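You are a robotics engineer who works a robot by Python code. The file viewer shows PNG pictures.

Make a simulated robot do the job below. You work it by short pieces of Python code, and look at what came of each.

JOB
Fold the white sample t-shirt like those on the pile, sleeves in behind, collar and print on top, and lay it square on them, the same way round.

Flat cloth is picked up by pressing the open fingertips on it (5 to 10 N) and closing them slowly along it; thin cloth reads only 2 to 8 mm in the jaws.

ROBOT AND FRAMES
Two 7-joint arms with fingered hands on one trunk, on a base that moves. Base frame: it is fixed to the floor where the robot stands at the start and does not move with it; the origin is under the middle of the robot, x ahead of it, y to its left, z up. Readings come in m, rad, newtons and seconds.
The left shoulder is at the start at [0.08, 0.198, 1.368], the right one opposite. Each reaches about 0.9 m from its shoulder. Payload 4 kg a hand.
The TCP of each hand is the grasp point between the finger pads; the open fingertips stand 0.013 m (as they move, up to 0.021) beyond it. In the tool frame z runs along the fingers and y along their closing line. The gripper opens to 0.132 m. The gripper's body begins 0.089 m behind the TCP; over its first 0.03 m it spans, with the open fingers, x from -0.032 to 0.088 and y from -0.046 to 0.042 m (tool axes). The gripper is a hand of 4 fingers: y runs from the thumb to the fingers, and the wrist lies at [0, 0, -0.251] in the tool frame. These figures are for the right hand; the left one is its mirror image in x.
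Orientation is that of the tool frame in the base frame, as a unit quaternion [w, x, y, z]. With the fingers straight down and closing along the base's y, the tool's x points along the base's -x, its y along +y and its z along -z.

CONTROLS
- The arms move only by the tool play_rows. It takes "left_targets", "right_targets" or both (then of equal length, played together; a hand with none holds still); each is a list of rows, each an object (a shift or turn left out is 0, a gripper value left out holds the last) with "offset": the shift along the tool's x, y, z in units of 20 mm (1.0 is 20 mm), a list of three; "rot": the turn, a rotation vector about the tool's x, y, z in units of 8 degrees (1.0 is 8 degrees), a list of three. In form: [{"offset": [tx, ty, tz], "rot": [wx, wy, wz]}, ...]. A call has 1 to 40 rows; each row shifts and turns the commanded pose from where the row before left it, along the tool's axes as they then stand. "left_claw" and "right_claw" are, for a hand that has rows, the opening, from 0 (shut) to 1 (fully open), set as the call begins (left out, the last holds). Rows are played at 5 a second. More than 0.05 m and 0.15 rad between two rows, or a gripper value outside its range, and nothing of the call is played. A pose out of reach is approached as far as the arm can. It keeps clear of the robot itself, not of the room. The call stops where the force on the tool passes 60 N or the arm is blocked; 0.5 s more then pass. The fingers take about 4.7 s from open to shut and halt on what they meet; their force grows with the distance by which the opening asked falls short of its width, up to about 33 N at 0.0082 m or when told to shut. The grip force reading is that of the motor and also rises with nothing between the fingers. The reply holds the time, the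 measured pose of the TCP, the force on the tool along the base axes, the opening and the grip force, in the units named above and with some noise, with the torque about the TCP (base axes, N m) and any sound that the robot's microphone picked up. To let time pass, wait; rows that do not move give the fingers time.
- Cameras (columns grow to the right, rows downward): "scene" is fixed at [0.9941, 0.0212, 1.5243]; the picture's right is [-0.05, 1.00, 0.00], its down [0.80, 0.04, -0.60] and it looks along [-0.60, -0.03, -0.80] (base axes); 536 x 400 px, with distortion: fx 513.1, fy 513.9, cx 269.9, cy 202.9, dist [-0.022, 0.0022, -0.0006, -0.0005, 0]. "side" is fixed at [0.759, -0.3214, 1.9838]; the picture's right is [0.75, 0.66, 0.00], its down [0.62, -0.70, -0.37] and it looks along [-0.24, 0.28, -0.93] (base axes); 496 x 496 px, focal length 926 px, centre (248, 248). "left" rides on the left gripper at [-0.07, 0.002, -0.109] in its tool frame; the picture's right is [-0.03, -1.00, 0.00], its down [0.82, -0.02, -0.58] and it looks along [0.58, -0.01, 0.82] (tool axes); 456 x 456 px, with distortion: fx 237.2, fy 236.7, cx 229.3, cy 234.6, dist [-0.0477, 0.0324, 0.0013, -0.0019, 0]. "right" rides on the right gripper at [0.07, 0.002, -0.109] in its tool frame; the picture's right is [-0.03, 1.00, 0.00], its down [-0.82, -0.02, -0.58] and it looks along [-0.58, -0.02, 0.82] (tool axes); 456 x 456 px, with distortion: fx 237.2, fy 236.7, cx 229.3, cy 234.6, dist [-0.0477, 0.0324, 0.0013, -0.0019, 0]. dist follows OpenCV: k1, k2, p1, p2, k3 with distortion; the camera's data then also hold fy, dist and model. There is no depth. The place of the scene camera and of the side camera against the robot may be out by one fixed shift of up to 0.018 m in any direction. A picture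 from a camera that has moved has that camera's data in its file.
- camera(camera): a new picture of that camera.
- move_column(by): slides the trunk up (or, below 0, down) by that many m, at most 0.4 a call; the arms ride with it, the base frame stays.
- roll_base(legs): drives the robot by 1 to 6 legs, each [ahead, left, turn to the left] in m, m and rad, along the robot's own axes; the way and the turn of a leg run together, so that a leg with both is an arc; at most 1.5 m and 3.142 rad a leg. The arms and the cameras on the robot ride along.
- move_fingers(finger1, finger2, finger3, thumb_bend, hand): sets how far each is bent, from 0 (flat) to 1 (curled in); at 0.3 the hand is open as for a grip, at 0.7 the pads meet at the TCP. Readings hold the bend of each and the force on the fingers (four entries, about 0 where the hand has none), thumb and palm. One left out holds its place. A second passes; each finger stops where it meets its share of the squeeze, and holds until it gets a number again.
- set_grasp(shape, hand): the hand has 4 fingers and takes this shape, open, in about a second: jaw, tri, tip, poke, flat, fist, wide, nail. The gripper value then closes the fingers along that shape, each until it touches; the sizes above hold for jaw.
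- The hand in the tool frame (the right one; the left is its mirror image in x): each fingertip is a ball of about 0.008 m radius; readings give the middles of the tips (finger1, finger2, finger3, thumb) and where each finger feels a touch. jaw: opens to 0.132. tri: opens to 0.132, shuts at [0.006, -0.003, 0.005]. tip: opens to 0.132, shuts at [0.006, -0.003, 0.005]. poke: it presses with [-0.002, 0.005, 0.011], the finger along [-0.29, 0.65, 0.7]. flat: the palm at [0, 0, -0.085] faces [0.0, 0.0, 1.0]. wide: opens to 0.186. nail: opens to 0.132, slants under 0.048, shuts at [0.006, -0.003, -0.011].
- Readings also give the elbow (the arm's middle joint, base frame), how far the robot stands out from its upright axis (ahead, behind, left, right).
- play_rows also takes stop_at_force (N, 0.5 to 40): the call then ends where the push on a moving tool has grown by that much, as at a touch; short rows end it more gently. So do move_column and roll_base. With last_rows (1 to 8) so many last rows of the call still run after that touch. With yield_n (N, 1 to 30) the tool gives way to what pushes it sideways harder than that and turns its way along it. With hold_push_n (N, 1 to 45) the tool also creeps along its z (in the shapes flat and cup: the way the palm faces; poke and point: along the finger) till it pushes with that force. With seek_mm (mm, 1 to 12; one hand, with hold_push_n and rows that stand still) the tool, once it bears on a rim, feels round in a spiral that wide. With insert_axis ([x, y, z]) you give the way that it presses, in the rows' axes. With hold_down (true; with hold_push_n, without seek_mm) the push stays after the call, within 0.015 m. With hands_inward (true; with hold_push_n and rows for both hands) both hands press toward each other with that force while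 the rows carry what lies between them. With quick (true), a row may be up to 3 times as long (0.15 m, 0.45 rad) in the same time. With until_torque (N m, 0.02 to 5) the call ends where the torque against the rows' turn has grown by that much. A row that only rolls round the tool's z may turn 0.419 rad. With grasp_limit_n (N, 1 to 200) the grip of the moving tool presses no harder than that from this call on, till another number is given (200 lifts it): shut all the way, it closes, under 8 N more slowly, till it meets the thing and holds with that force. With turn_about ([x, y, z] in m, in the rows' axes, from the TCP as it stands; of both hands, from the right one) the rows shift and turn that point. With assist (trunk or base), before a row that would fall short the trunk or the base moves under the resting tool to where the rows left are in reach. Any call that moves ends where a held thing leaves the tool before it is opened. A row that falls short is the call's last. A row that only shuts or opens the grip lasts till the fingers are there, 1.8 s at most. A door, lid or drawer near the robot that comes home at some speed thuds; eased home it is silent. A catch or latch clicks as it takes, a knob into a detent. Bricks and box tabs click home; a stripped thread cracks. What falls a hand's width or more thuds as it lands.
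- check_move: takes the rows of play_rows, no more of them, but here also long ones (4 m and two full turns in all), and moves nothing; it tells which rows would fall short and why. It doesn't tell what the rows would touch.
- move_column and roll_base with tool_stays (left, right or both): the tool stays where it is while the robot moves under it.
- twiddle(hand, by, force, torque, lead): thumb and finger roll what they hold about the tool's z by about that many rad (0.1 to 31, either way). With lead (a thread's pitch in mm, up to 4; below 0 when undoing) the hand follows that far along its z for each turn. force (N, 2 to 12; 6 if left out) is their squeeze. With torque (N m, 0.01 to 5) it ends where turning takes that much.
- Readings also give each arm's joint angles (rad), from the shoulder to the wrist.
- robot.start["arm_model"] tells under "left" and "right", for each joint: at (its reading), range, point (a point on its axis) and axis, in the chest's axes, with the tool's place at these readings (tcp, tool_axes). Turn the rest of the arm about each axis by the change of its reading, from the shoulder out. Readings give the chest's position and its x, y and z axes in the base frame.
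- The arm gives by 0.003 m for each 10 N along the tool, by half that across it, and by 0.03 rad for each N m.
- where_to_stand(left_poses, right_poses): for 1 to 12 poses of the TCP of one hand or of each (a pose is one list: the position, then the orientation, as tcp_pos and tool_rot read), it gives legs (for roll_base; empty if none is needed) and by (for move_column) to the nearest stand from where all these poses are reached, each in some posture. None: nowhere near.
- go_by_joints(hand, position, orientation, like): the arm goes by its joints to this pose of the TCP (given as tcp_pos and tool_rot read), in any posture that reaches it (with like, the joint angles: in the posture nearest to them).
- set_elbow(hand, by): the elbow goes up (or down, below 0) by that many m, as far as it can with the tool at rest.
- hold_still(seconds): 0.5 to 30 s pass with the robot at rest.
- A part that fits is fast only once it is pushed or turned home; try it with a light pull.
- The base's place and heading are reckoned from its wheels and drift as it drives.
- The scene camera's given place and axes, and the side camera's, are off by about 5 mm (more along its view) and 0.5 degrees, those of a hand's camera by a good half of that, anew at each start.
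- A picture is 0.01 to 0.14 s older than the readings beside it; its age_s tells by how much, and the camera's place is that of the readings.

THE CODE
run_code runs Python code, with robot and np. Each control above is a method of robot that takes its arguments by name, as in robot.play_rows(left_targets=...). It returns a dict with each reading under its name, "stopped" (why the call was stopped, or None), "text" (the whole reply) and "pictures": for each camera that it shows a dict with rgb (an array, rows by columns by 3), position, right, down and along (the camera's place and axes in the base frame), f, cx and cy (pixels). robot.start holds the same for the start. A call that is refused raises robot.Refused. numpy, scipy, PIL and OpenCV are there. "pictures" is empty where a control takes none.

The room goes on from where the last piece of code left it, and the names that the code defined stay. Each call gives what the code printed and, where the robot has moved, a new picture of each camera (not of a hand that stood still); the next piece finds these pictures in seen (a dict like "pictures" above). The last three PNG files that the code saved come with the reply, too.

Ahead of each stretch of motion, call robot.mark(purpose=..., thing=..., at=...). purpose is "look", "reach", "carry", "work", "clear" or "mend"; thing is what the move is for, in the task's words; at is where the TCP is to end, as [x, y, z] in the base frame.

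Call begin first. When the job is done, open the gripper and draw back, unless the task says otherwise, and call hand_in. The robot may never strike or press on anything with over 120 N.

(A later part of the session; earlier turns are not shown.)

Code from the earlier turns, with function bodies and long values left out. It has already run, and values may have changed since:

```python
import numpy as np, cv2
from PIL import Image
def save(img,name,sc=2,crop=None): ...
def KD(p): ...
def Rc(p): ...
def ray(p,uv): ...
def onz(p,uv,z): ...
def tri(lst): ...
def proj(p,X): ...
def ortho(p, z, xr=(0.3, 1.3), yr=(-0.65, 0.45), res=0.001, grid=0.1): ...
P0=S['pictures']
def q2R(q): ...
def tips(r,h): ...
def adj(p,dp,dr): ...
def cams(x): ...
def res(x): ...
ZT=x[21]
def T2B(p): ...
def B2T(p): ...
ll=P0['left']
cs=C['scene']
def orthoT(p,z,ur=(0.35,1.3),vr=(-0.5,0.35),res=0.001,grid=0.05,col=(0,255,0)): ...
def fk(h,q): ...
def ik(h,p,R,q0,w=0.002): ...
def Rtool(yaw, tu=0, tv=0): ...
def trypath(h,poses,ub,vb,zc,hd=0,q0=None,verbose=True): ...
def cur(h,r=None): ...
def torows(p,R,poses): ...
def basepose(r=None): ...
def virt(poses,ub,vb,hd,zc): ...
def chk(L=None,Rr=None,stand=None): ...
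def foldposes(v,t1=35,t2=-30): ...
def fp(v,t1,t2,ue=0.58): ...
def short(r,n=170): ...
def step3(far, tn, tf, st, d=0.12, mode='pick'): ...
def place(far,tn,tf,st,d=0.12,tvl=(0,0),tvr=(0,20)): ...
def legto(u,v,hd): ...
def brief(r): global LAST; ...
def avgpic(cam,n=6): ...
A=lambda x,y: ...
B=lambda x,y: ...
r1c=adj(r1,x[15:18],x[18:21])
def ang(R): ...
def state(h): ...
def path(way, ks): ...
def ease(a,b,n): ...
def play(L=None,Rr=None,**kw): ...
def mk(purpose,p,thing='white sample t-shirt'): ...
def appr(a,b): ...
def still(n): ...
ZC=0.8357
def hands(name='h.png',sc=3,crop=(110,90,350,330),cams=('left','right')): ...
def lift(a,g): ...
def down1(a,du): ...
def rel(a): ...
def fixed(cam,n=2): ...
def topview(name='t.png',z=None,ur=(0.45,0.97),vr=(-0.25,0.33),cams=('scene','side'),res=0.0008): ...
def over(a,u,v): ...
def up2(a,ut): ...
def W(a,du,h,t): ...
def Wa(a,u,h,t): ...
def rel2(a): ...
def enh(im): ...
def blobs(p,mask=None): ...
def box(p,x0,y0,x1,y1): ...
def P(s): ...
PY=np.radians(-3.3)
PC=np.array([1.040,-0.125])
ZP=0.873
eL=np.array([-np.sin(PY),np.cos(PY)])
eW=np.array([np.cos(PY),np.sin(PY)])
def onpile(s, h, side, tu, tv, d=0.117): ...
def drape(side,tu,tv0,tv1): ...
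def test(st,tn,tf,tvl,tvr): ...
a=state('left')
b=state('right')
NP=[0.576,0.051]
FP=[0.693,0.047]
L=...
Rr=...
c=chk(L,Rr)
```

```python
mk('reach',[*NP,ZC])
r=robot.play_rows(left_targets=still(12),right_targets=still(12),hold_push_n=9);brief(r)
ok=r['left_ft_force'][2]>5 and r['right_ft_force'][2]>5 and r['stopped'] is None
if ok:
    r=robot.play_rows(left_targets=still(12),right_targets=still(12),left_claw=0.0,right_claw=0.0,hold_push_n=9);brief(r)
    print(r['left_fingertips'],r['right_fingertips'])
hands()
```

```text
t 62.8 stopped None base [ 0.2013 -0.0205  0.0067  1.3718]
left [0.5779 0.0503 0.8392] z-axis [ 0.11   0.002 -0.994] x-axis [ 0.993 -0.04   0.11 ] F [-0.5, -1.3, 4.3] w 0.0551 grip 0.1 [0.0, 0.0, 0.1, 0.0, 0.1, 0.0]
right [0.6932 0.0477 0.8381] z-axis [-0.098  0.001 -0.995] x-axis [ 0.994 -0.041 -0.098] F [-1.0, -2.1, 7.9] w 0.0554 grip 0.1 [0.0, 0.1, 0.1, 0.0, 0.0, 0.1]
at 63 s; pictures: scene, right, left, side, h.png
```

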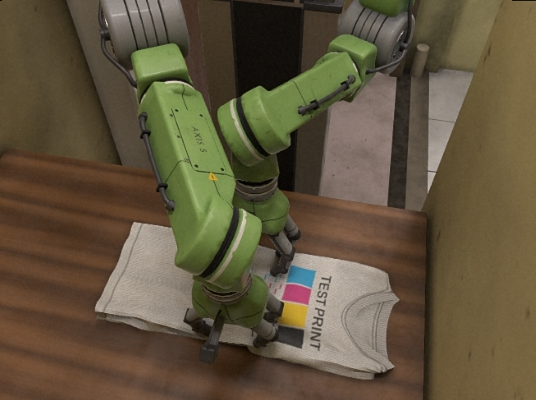

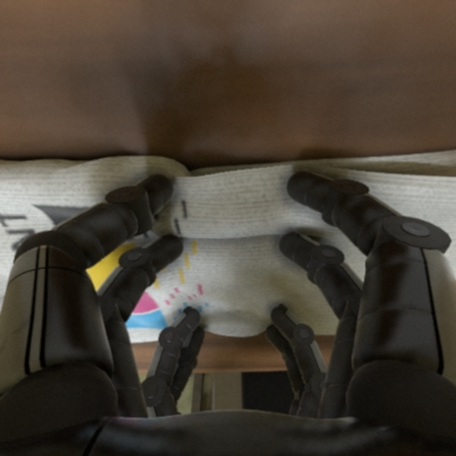

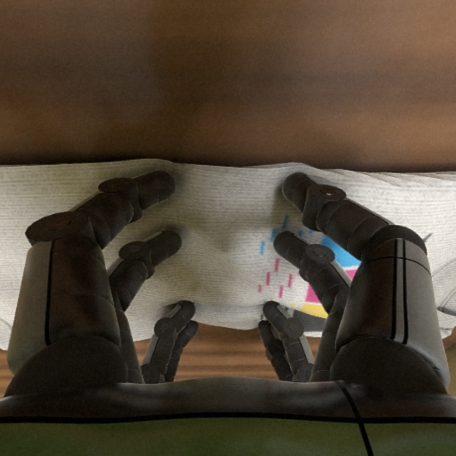

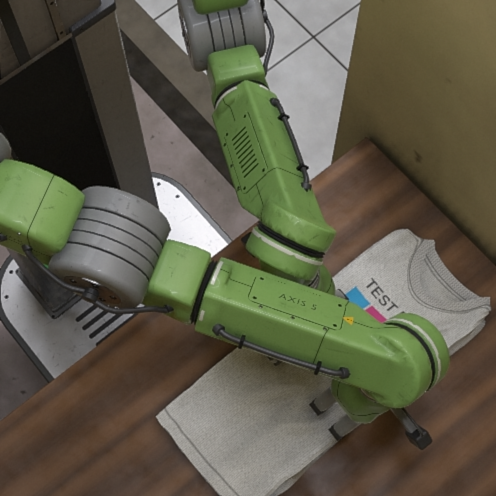

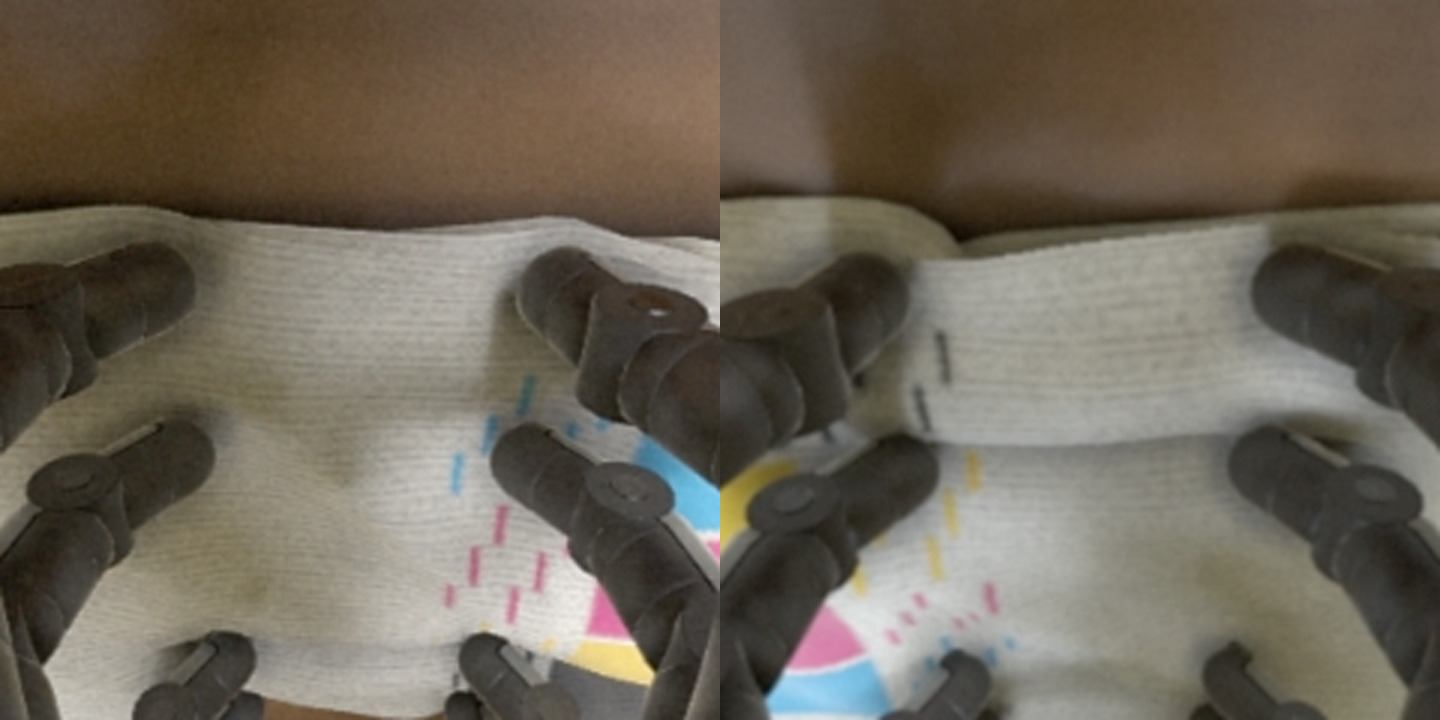

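```python
r=robot.play_rows(left_targets=still(4),right_targets=still(4),hold_push_n=9);brief(r)
if r['left_ft_force'][2]>5 and r['right_ft_force'][2]>5 and r['stopped'] is None:
    r=robot.play_rows(left_targets=still(12),right_targets=still(12),left_claw=0.0,right_claw=0.0,hold_push_n=9);brief(r)
    print(r['left_fingertips'],r['right_fingertips'])
hands()
```

```text
t 64.0 stopped None base [ 0.2013 -0.0205  0.0067  1.3718]
left [0.578  0.0498 0.8387] z-axis [ 0.11  -0.002 -0.994] x-axis [ 0.993 -0.039  0.11 ] F [0.1, -0.9, 8.5] w 0.0558 grip 0.1 [0.0, 0.0, 0.0, 0.1, 0.0, 0.0]
right [0.693  0.0474 0.838 ] z-axis [-0.092 -0.001 -0.996] x-axis [ 0.995 -0.041 -0.092] F [0.2, -1.5, 8.9] w 0.0556 grip 0.1 [0.0, 0.0, 0.1, 0.1, 0.0, 0.1]
t 69.4 stopped None base [ 0.2013 -0.0205  0.0067  1.3718]
left [0.5782 0.0502 0.8381] z-axis [ 0.112  0.002 -0.994] x-axis [ 0.993 -0.038  0.112] F [-1.8, 0.0, 8.7] w 0.001 grip 33.0 [0.0, 0.1, 0.0, 0.0, 0.1, 0.0]
right [0.6931 0.0476 0.8374] z-axis [-0.096 -0.001 -0.995] x-axis [ 0.995 -0.041 -0.096] F [-1.4, -1.2, 8.8] w 0.0 grip 32.7 [0.1, 0.1, 0.0, 0.1, 0.1, 0.0]
[[-0.018, 0.0137, 0.0049], [0.0182, 0.0135, 0.005], [0.0181, -0.0053, 0.0054], [-0.0177, -0.0029, 0.0037]] [[0.0181, 0.0176, 0.0037], [-0.0172, 0.0119, 0.0063], [-0.0189, -0.0061, 0.0057], [0.0188, 0.0, 0.0036]]
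at 69 s; pictures: scene, right, left, side, h.png
```

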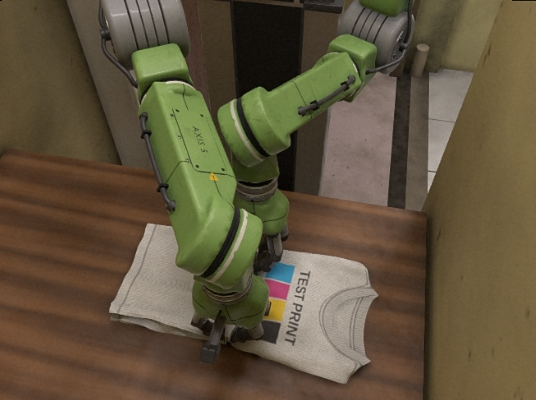

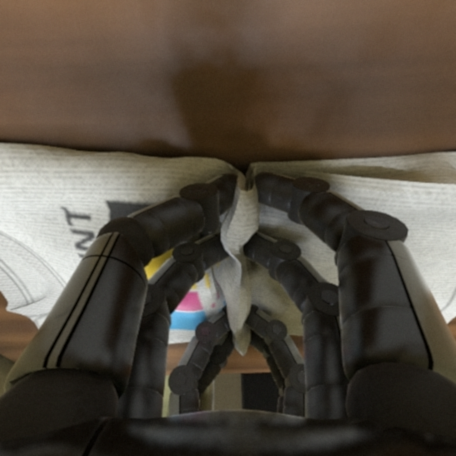

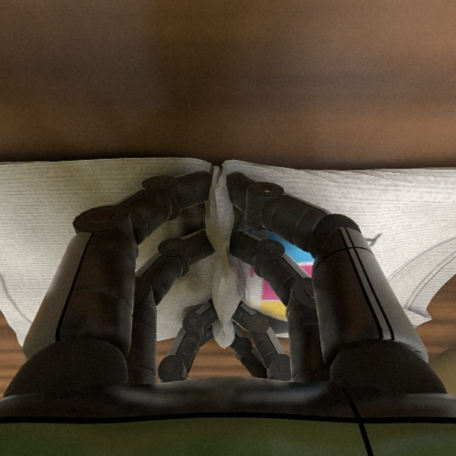

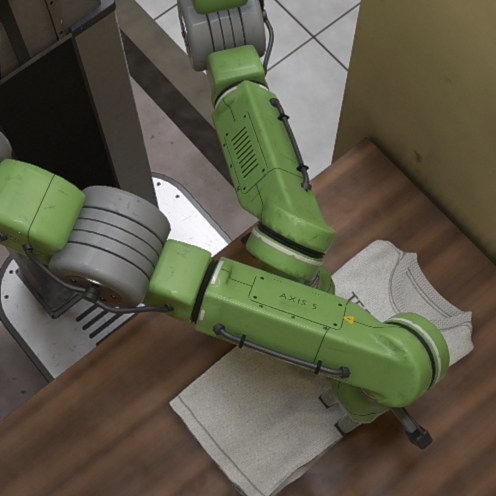

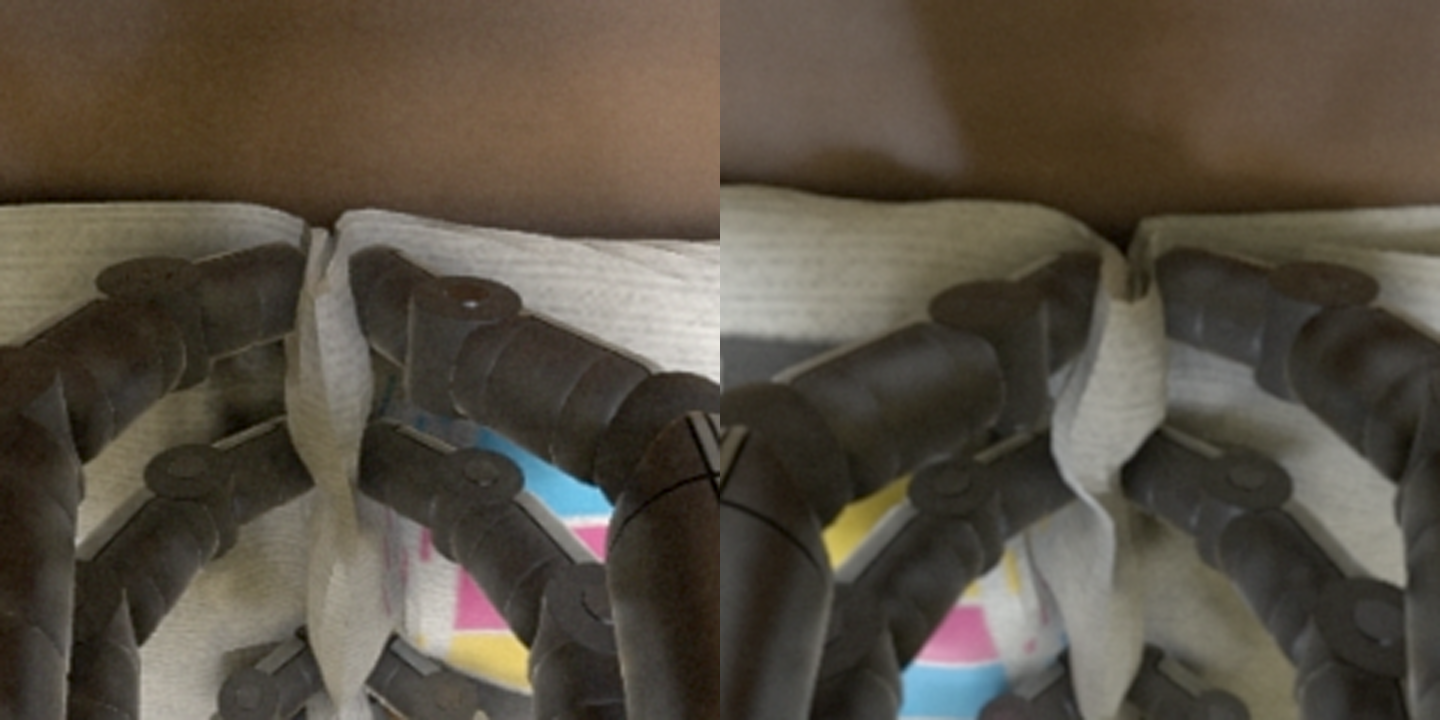

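```python
a=state('left');b=state('right');print(a,b)
def off(s,du,dv,z,tu,tv=0): return [s[0]+du,s[1]+dv,z,178,tu,tv]
zz=0.0045
L=path([a,off(a,0,0,a[2]+0.015,6.5),off(a,0.012,0,ZC+zz+0.12,9)],[0,3,13])
Rr=path([b,off(b,0.001,0,b[2]+0.015,-6),off(b,0.014,0,ZC+zz+0.12,-4)],[0,3,13])
c=chk(L,Rr);print(short(c))
if 'every row' in c['text']:
    mk('work',L[-1][0])
    r=play(L,Rr);hands(crop=(60,60,400,400),sc=2)
    save(enh(avgpic('scene',3)['rgb'][170:400,100:420]),'a.png',4)
```

```text
[  0.5782   0.0502   0.8381 177.8466   6.426    0.1098] [  0.6931   0.0476   0.8374 177.6322  -5.5049  -0.051 ]
every row is in reach
t 72.5 stopped None base [ 0.2013 -0.0205  0.0067  1.3717]
left [0.5908 0.0505 0.9566] z-axis [ 0.152  0.002 -0.988] x-axis [ 0.988 -0.032  0.152] F [-0.9, 0.5, 0.4] w 0.0009 grip 32.9 [0.0, 0.1, 0.1, 0.1, 0.0, 0.0]
right [0.7067 0.0467 0.9552] z-axis [-0.08   0.001 -0.997] x-axis [ 0.996 -0.029 -0.08 ] F [-1.2, -0.3, -1.3] w 0.0 grip 33.2 [0.0, 0.1, 0.0, 0.0, 0.0, 0.0]
at 74 s; pictures: scene, right, left, side, h.png, a.png
```

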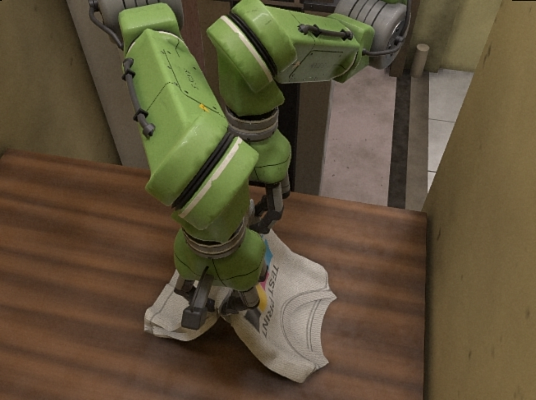

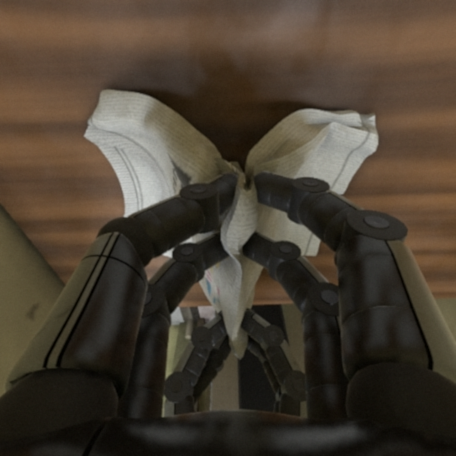

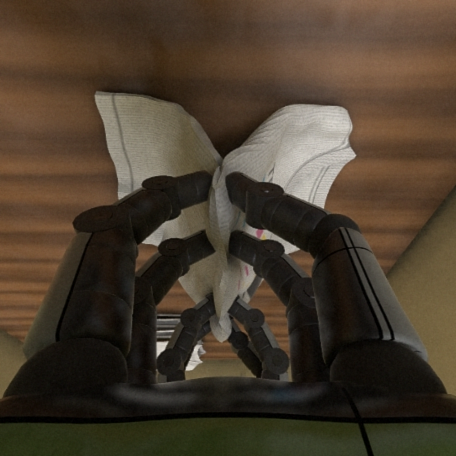

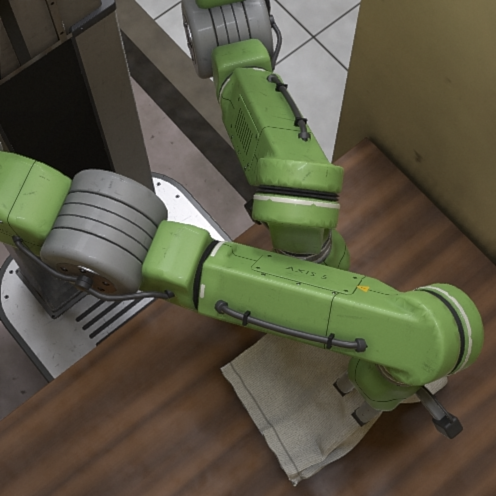

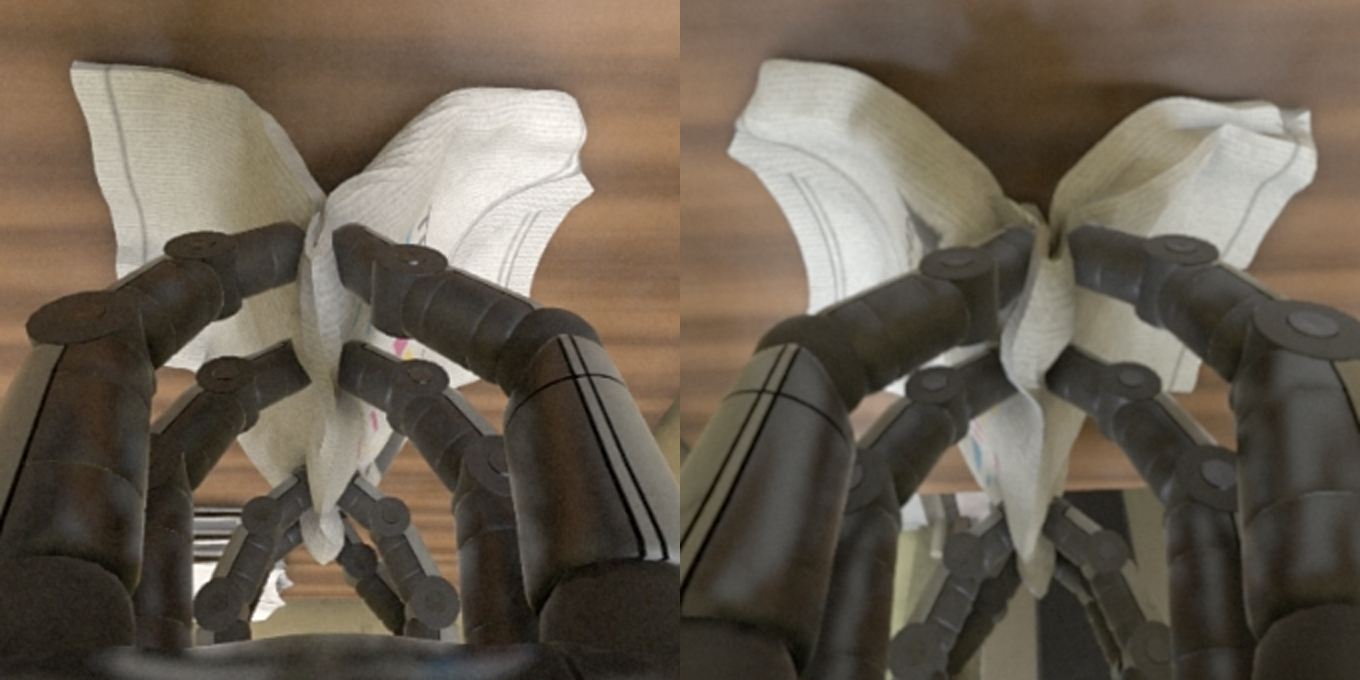

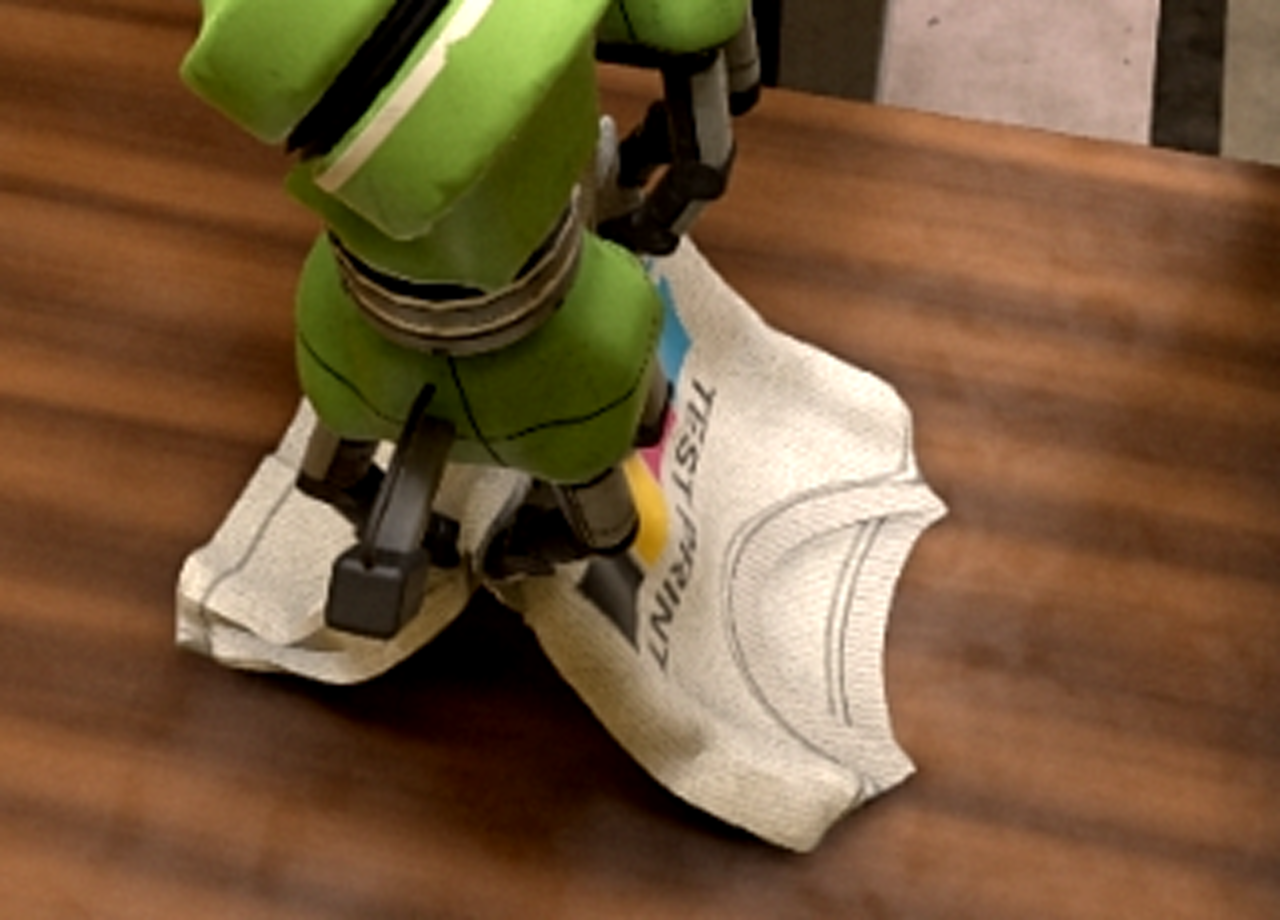

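```python
save(P0['left']['rgb'][70:330,290:456],'a.png',5)
save(P0['scene']['rgb'][0:200,40:260],'b.png',5)
for uv in[(213,172),(222,135),(232,98)]:print('door foot',B2T(onz(cs,uv,0)))
for uv in[(329,169),(334,164),(352,173),(330,173),(340,188)]:print('frame foot',B2T(onz(ll,uv,0)))
def test(st,tn,tf,tvl,tvr):
    l=drape(-1,tn,*tvl);r_=drape(1,tf,*tvr)
    pre=[P([0.66,0.05,1.06,178,tn,0])],[P([0.777,0.047,1.06,178,tf,0])]
    L=pre[0]+virt([P(s) for s in l],*st);Rr=pre[1]+virt([P(s) for s in r_],*st)
    return short(chk(L,Rr),105)
for st in[(0.42,-0.05,4,1.30),(0.42,-0.05,8,1.28),(0.43,-0.06,4,1.27),(0.42,-0.06,8,1.25)]:
    for tn,tf,tvl,tvr in((13,1,(0,0),(8,25)),(15,3,(0,6),(10,31))):
        print(st,tn,tf,tvl,tvr,test(st,tn,tf,tvl,tvr))
```

```text
door foot [-0.2481 -0.3126  0.    ]
door foot [-0.4484 -0.3272  0.    ]
door foot [-0.6751 -0.3395  0.    ]
frame foot [ 0.0896 -0.3472  0.    ]
frame foot [ 0.1178 -0.3614  0.    ]
frame foot [ 0.0908 -0.4699  0.    ]
frame foot [ 0.0711 -0.3604  0.    ]
frame foot [ 0.004  -0.4448  0.    ]
(0.42, -0.05, 4, 1.3) 13 1 (0, 0) (8, 25) every row is in reach
(0.42, -0.05, 4, 1.3) 15 3 (0, 6) (10, 31) left: row 6 (row 6: the arm would meet the other arm; short by 0.003 m and 0.0 rad; | right: row 6 (row 6: joint 5 at its end; short by 0.018 m an
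(0.42, -0.05, 8, 1.28) 13 1 (0, 0) (8, 25) every row is in reach
(0.42, -0.05, 8, 1.28) 15 3 (0, 6) (10, 31) every row is in reach
(0.43, -0.06, 4, 1.27) 13 1 (0, 0) (8, 25) every row is in reach
(0.43, -0.06, 4, 1.27) 15 3 (0, 6) (10, 31) every row is in reach
(0.42, -0.06, 8, 1.25) 13 1 (0, 0) (8, 25) every row is in reach
(0.42, -0.06, 8, 1.25) 15 3 (0, 6) (10, 31) every row is in reach
at 78 s; pictures: scene, side, a.png, b.png
```

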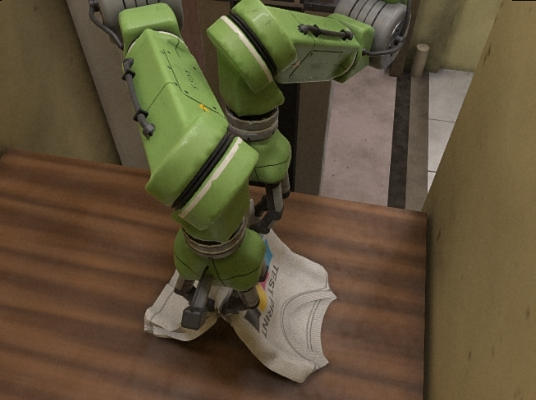

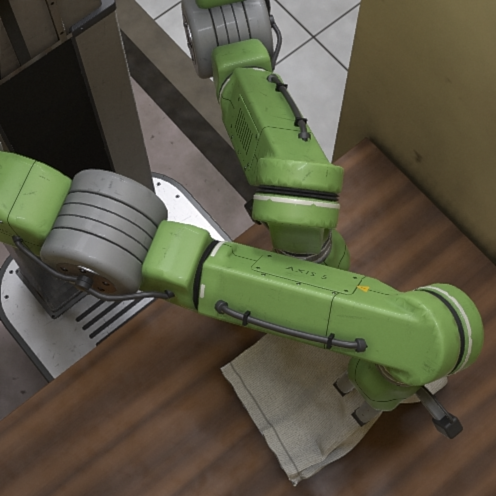

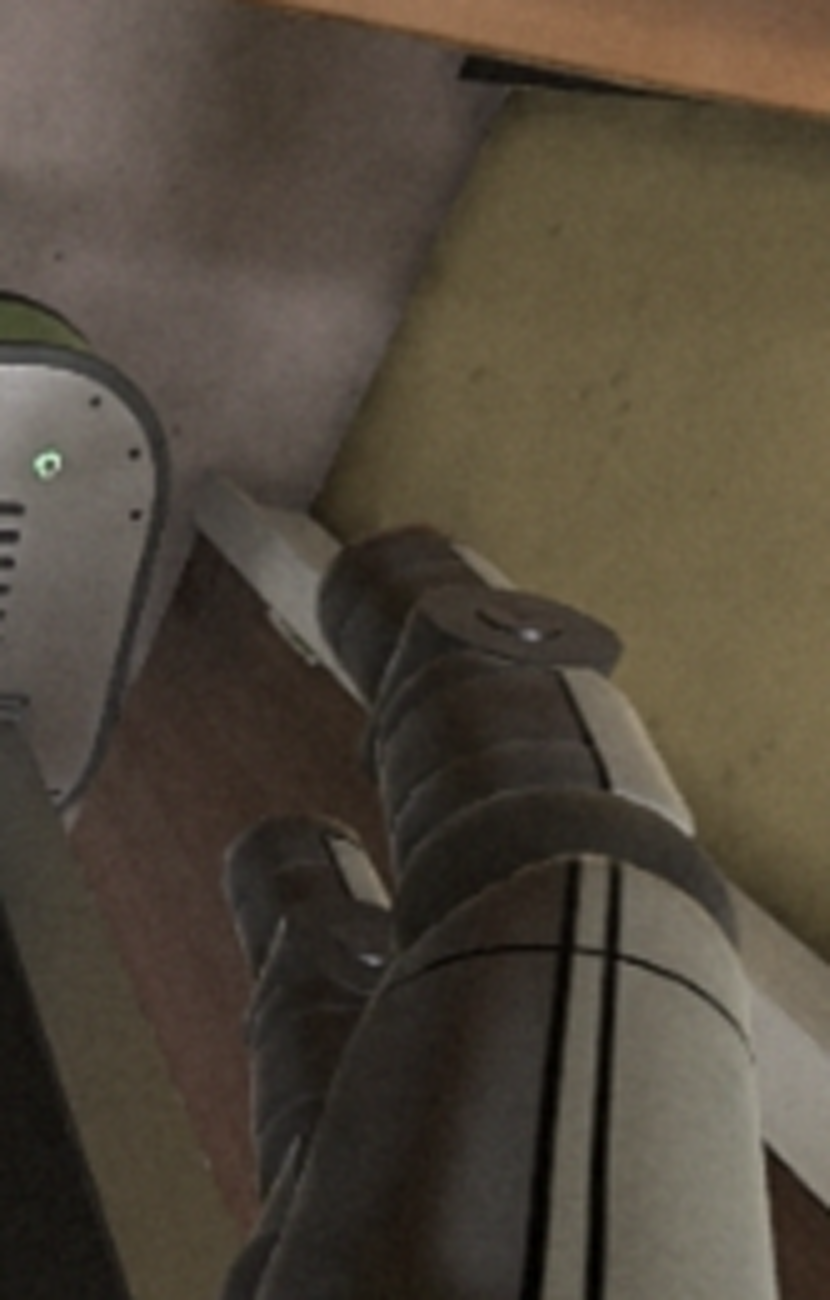

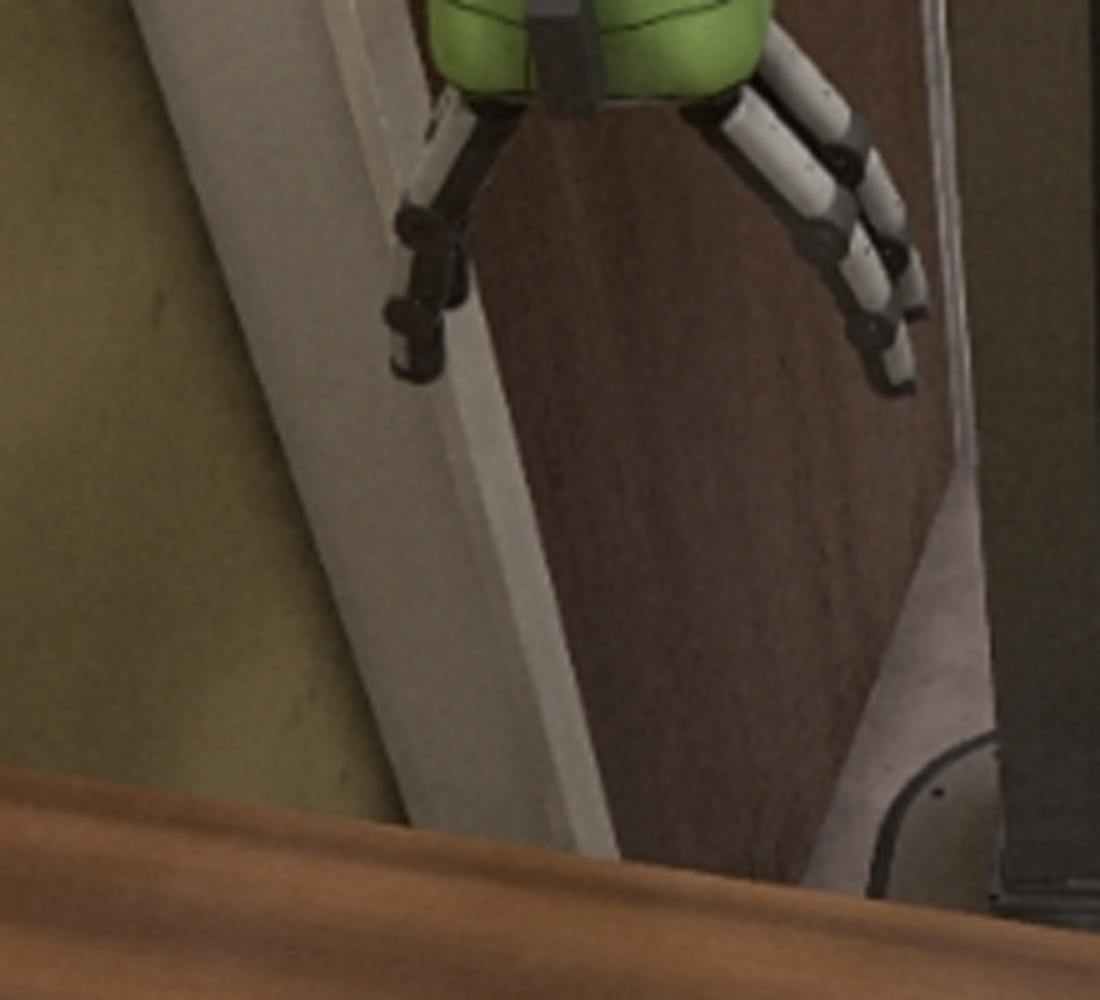

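```python
ST=(0.425,-0.05,4,1.285)
TN,TF=14,2
def vstate(s,st):
    (p,R),=virt([P(s)],*st);y,tu,tv=ang(R)
    return np.r_[p,y+360 if y<-90 else y,tu,tv]
gl=vstate(onpile(0.135,0.235,-1,TN,0),ST);gr=vstate(onpile(0.135,0.235,1,TF,8),ST)
print(gl,gr)
a=state('left');b=state('right')
def rise(a,g):
    def m(kxy,z,ka):
        s=a+(g-a)*ka;s[:2]=a[:2]+(g[:2]-a[:2])*kxy;s[2]=z+(a[2]-0.956);return s
    return path([a,m(0.03,0.98,0.1),m(0.14,1.035,0.4),m(0.36,1.09,0.65),m(0.80,1.165,0.92),g],[0,3,8,13,21,26])
L=rise(a,gl);Rr=rise(b,gr)
c=chk(L,Rr);print(short(c))
if 'every row' in c['text']:
    mk('carry',L[-1][0])
    r=play(L,Rr);hands(crop=(60,60,400,400),sc=2);print(r['stands out'])
```

```text
[  0.7687   0.0032   1.1947 172.825   13.9673  -0.9653] [  0.8847  -0.0117   1.1947 172.6714   2.5554   7.8412]
every row is in reach
t 86.6 stopped None base [ 0.2013 -0.0205  0.0067  1.3757]
left [0.768  0.0037 1.1959] z-axis [ 0.244 -0.018 -0.97 ] x-axis [ 0.961 -0.125  0.245] F [0.6, 0.0, 1.1] w 0.001 grip 33.3 [0.0, 0.1, 0.0, 0.0, 0.0, 0.1]
right [ 0.8831 -0.0134  1.1952] z-axis [ 0.051  0.136 -0.989] x-axis [ 0.991 -0.128  0.033] F [-1.2, -0.3, -0.9] w 0.0 grip 33.5 [0.1, 0.0, 0.1, 0.0, 0.0, 0.0]
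[0.77, 0.28, 0.29, 0.28]
at 87 s; pictures: scene, right, left, side, h.png
```

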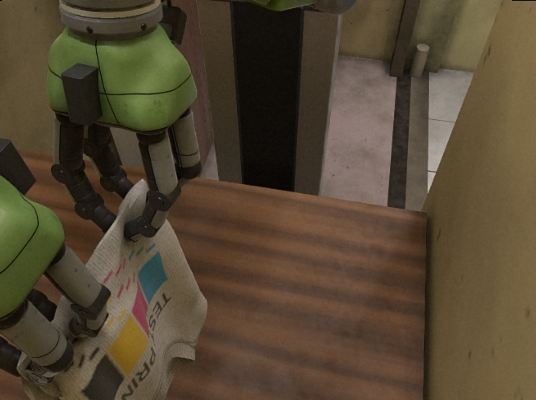

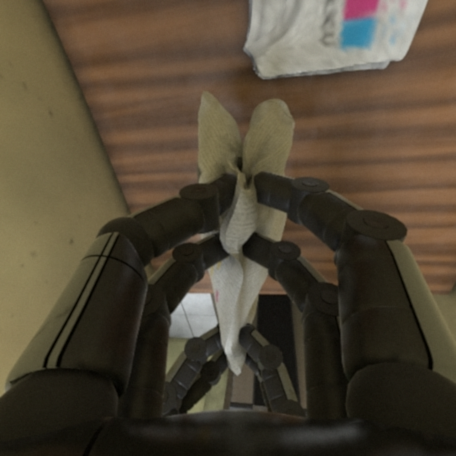

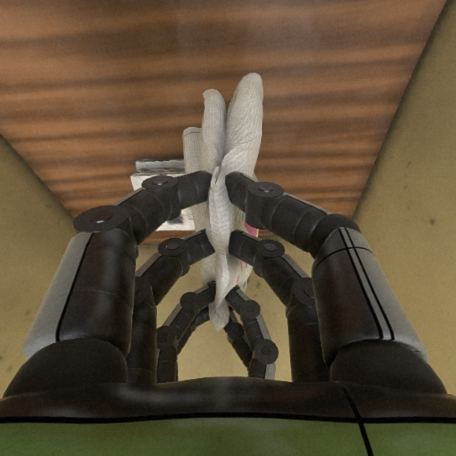

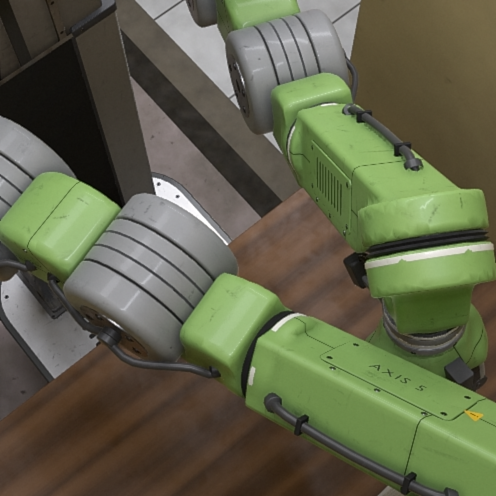

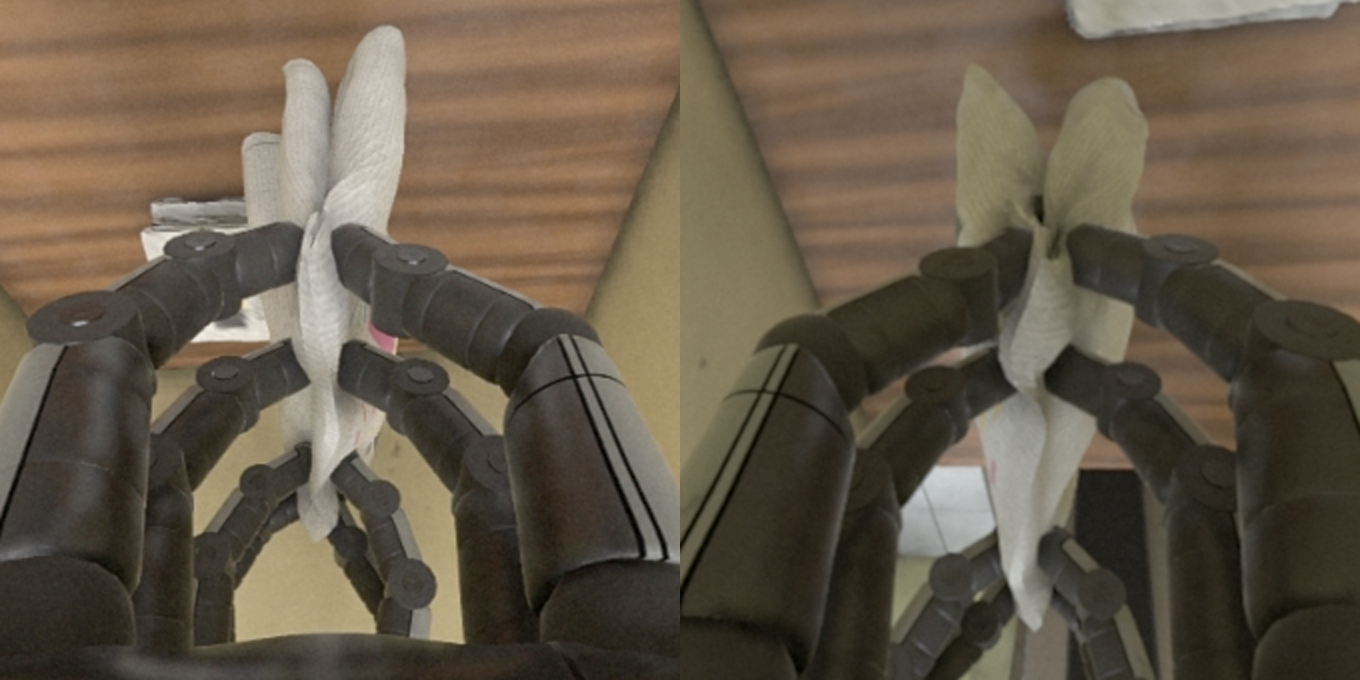

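```python
l3=avgpic('left',3);r3=avgpic('right',3)
Image.fromarray(np.hstack([orthoT(l3,0.821,ur=(0.9,1.32),vr=(-0.5,0.36),res=0.0012),orthoT(r1c,0.821,ur=(0.9,1.32),vr=(-0.5,0.36),res=0.0012)])).save('a.png')
Image.fromarray(np.hstack([orthoT(p,ZP,ur=(0.88,1.17),vr=(-0.28,0.03),res=0.0006) for p in(r3,l3,r1c)])).save('b.png')
print(state('left'),state('right'))
```

```text
[  0.768    0.0037   1.1959 172.8027  14.1444  -1.0307] [  0.8831  -0.0134   1.1952 172.5517   2.9362   7.8226]
at 91 s; pictures: a.png, b.png
```

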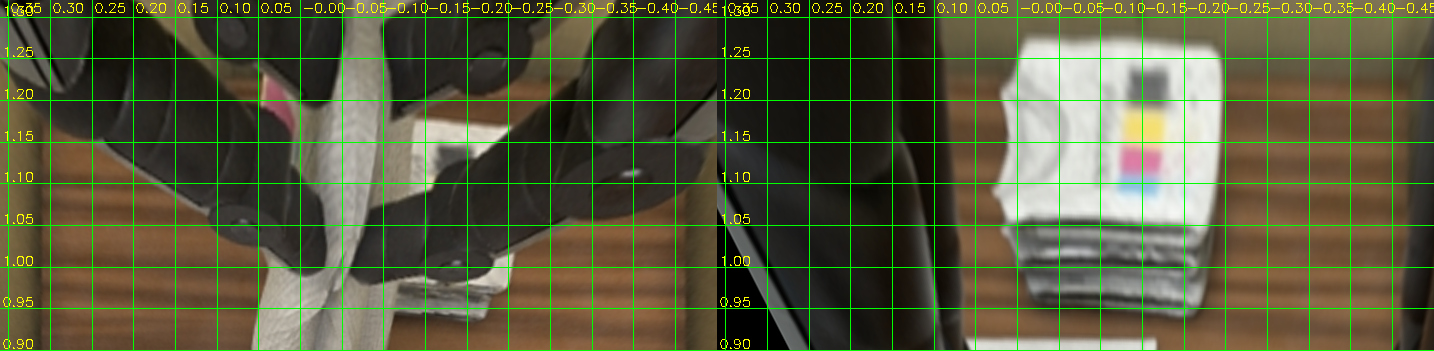

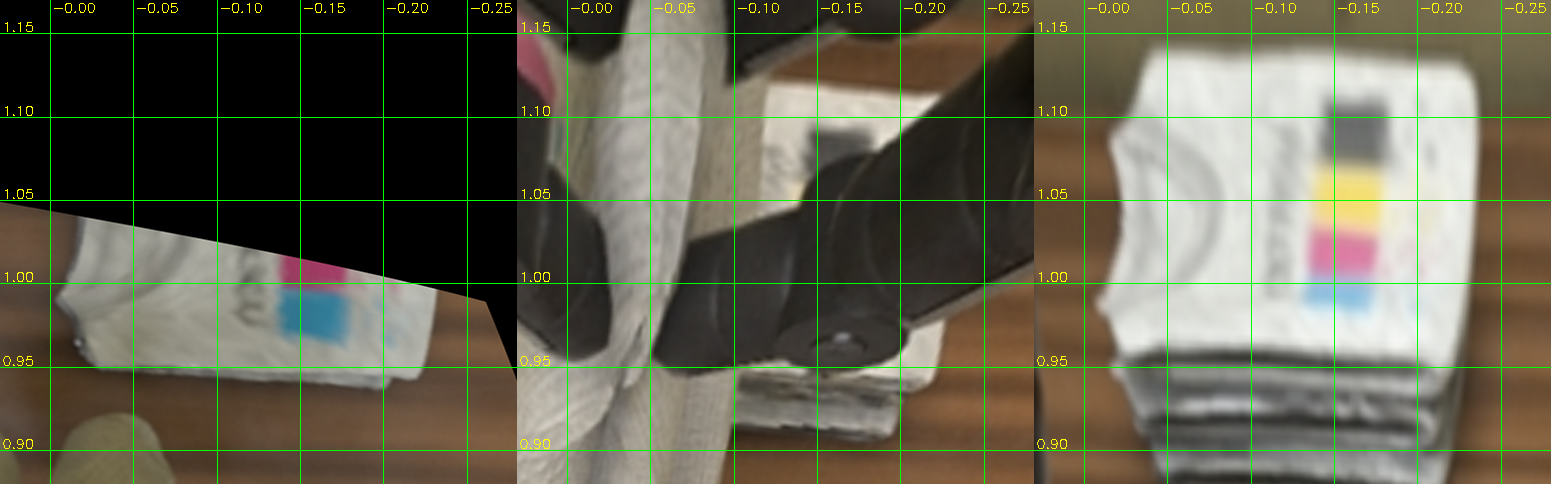

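```python
PC=np.array([1.033,-0.118]);ZP=0.879
leg=legto(0.418,-0.046,4);print(leg)
mk('carry',[0.983,0.015,1.195])
r=robot.roll_base(legs=[leg]);brief(r);print(r['stands out'])
l4=avgpic('left',3);r4=avgpic('right',3)
Image.fromarray(np.hstack([orthoT(p,ZP,ur=(0.88,1.24),vr=(-0.28,0.1),res=0.0006) for p in(r4,l4)])).save('b.png')
```

```text
[0.2157379149109542, -0.03306615410421792, 0.06969617141623817]
t 93.2 stopped None base [ 0.4183 -0.0434  3.8455  1.3757]
left [0.9849 0.0124 1.195 ] z-axis [ 0.244 -0.002 -0.97 ] x-axis [ 0.968 -0.063  0.244] F [-0.9, -1.0, 1.5] w 0.001 grip 33.0 [0.0, 0.1, 0.0, 0.1, 0.0, 0.1]
right [1.1018 0.0028 1.1947] z-axis [ 0.042  0.139 -0.989] x-axis [ 0.997 -0.066  0.033] F [-0.8, -0.1, -0.2] w 0.0 grip 32.9 [0.0, 0.1, 0.1, 0.1, 0.0, 0.0]
[0.77, 0.28, 0.29, 0.28]
at 94 s; pictures: scene, right, left, side, b.png
```

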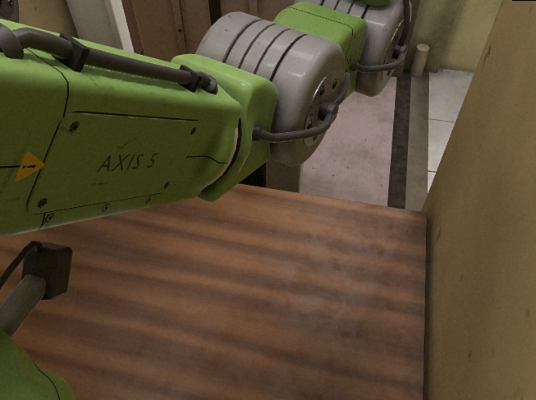

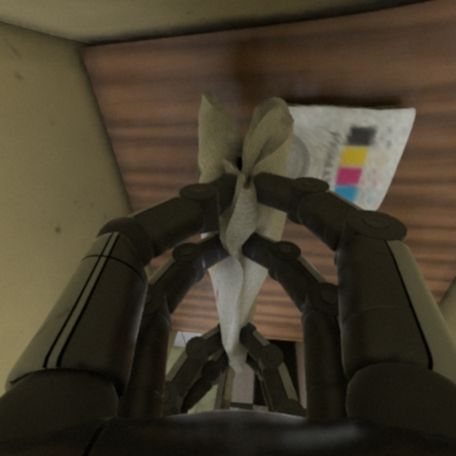

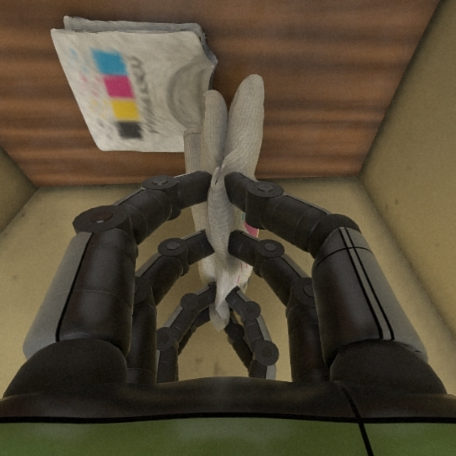

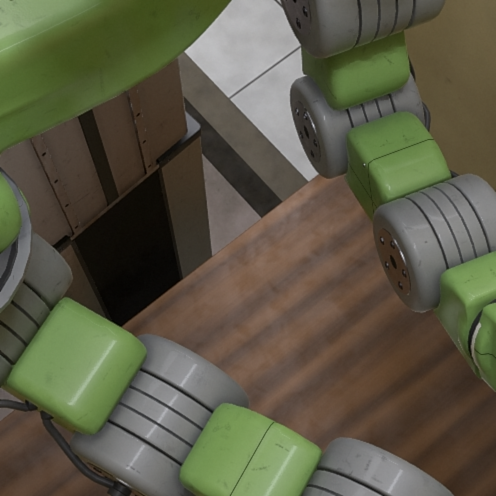

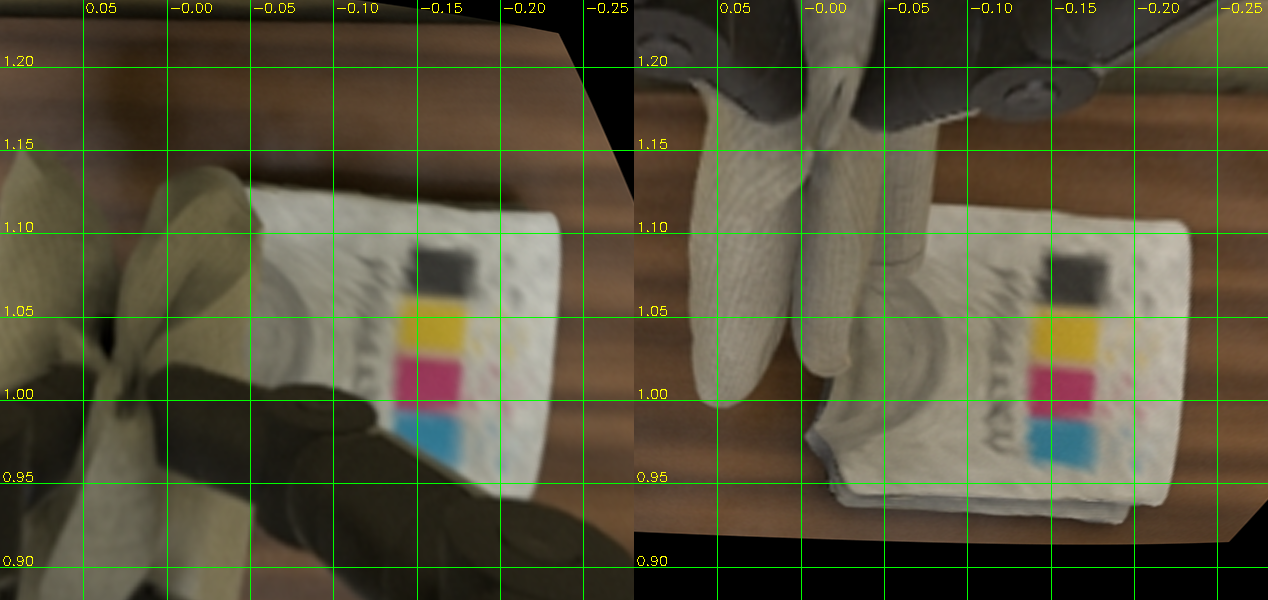

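```python
save(enh(l4['rgb'][0:260,30:300]),'a.png',4);save(enh(r4['rgb'][70:330,170:440]),'b.png',4)
def blobs2(p,m):
    hsv=cv2.cvtColor(p['rgb'],cv2.COLOR_RGB2HSV).astype(float);out={}
    for n,(h0,h1,s0) in{'cyan':(88,110,90),'mag':(155,178,90),'yel':(20,32,150)}.items():
        k=((hsv[...,0]>=h0)&(hsv[...,0]<=h1)&(hsv[...,1]>s0)&(hsv[...,2]>70)).astype(np.uint8)*m
        nn,l,st,ce=cv2.connectedComponentsWithStats(k)
        if nn>1:out[n]=ce[1+np.argmax(st[1:,4])]
    return out
bl,br=blobs2(l4,box(l4,85,40,150,145)),blobs2(r4,box(r4,325,120,385,200))
for n in('mag','yel'):
    X,e=tri([(l4,bl[n]),(r4,br[n])]);print(n,B2T(X),np.round(e,4))
for n,p,uv,z in[('hem near',l4,(212,90),1.0),('pleat',l4,(190,128),1.0),('collar near',l4,(252,73),0.985),('collar far',r4,(205,92),0.985),('hem far',r4,(278,97),1.0)]:
    print(n,B2T(onz(p,uv,z)))
print(B2T(l4['position']),B2T(r4['position']))
```

```text
mag [ 1.0069 -0.1598  0.8695] [0.0003 0.0003]
yel [ 1.0414 -0.1628  0.8688] [0.0001 0.0001]
hem near [ 0.9783 -0.0048  1.    ]
pleat [ 1.019  -0.0353  1.    ]
collar near [0.9679 0.0392 0.985 ]
collar far [1.1584 0.0577 0.985 ]
hem far [ 1.1473 -0.028   1.    ]
[0.8896 0.0152 1.2836] [ 1.1641 -0.0181  1.3061]
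at 94 s; pictures: a.png, b.png
```

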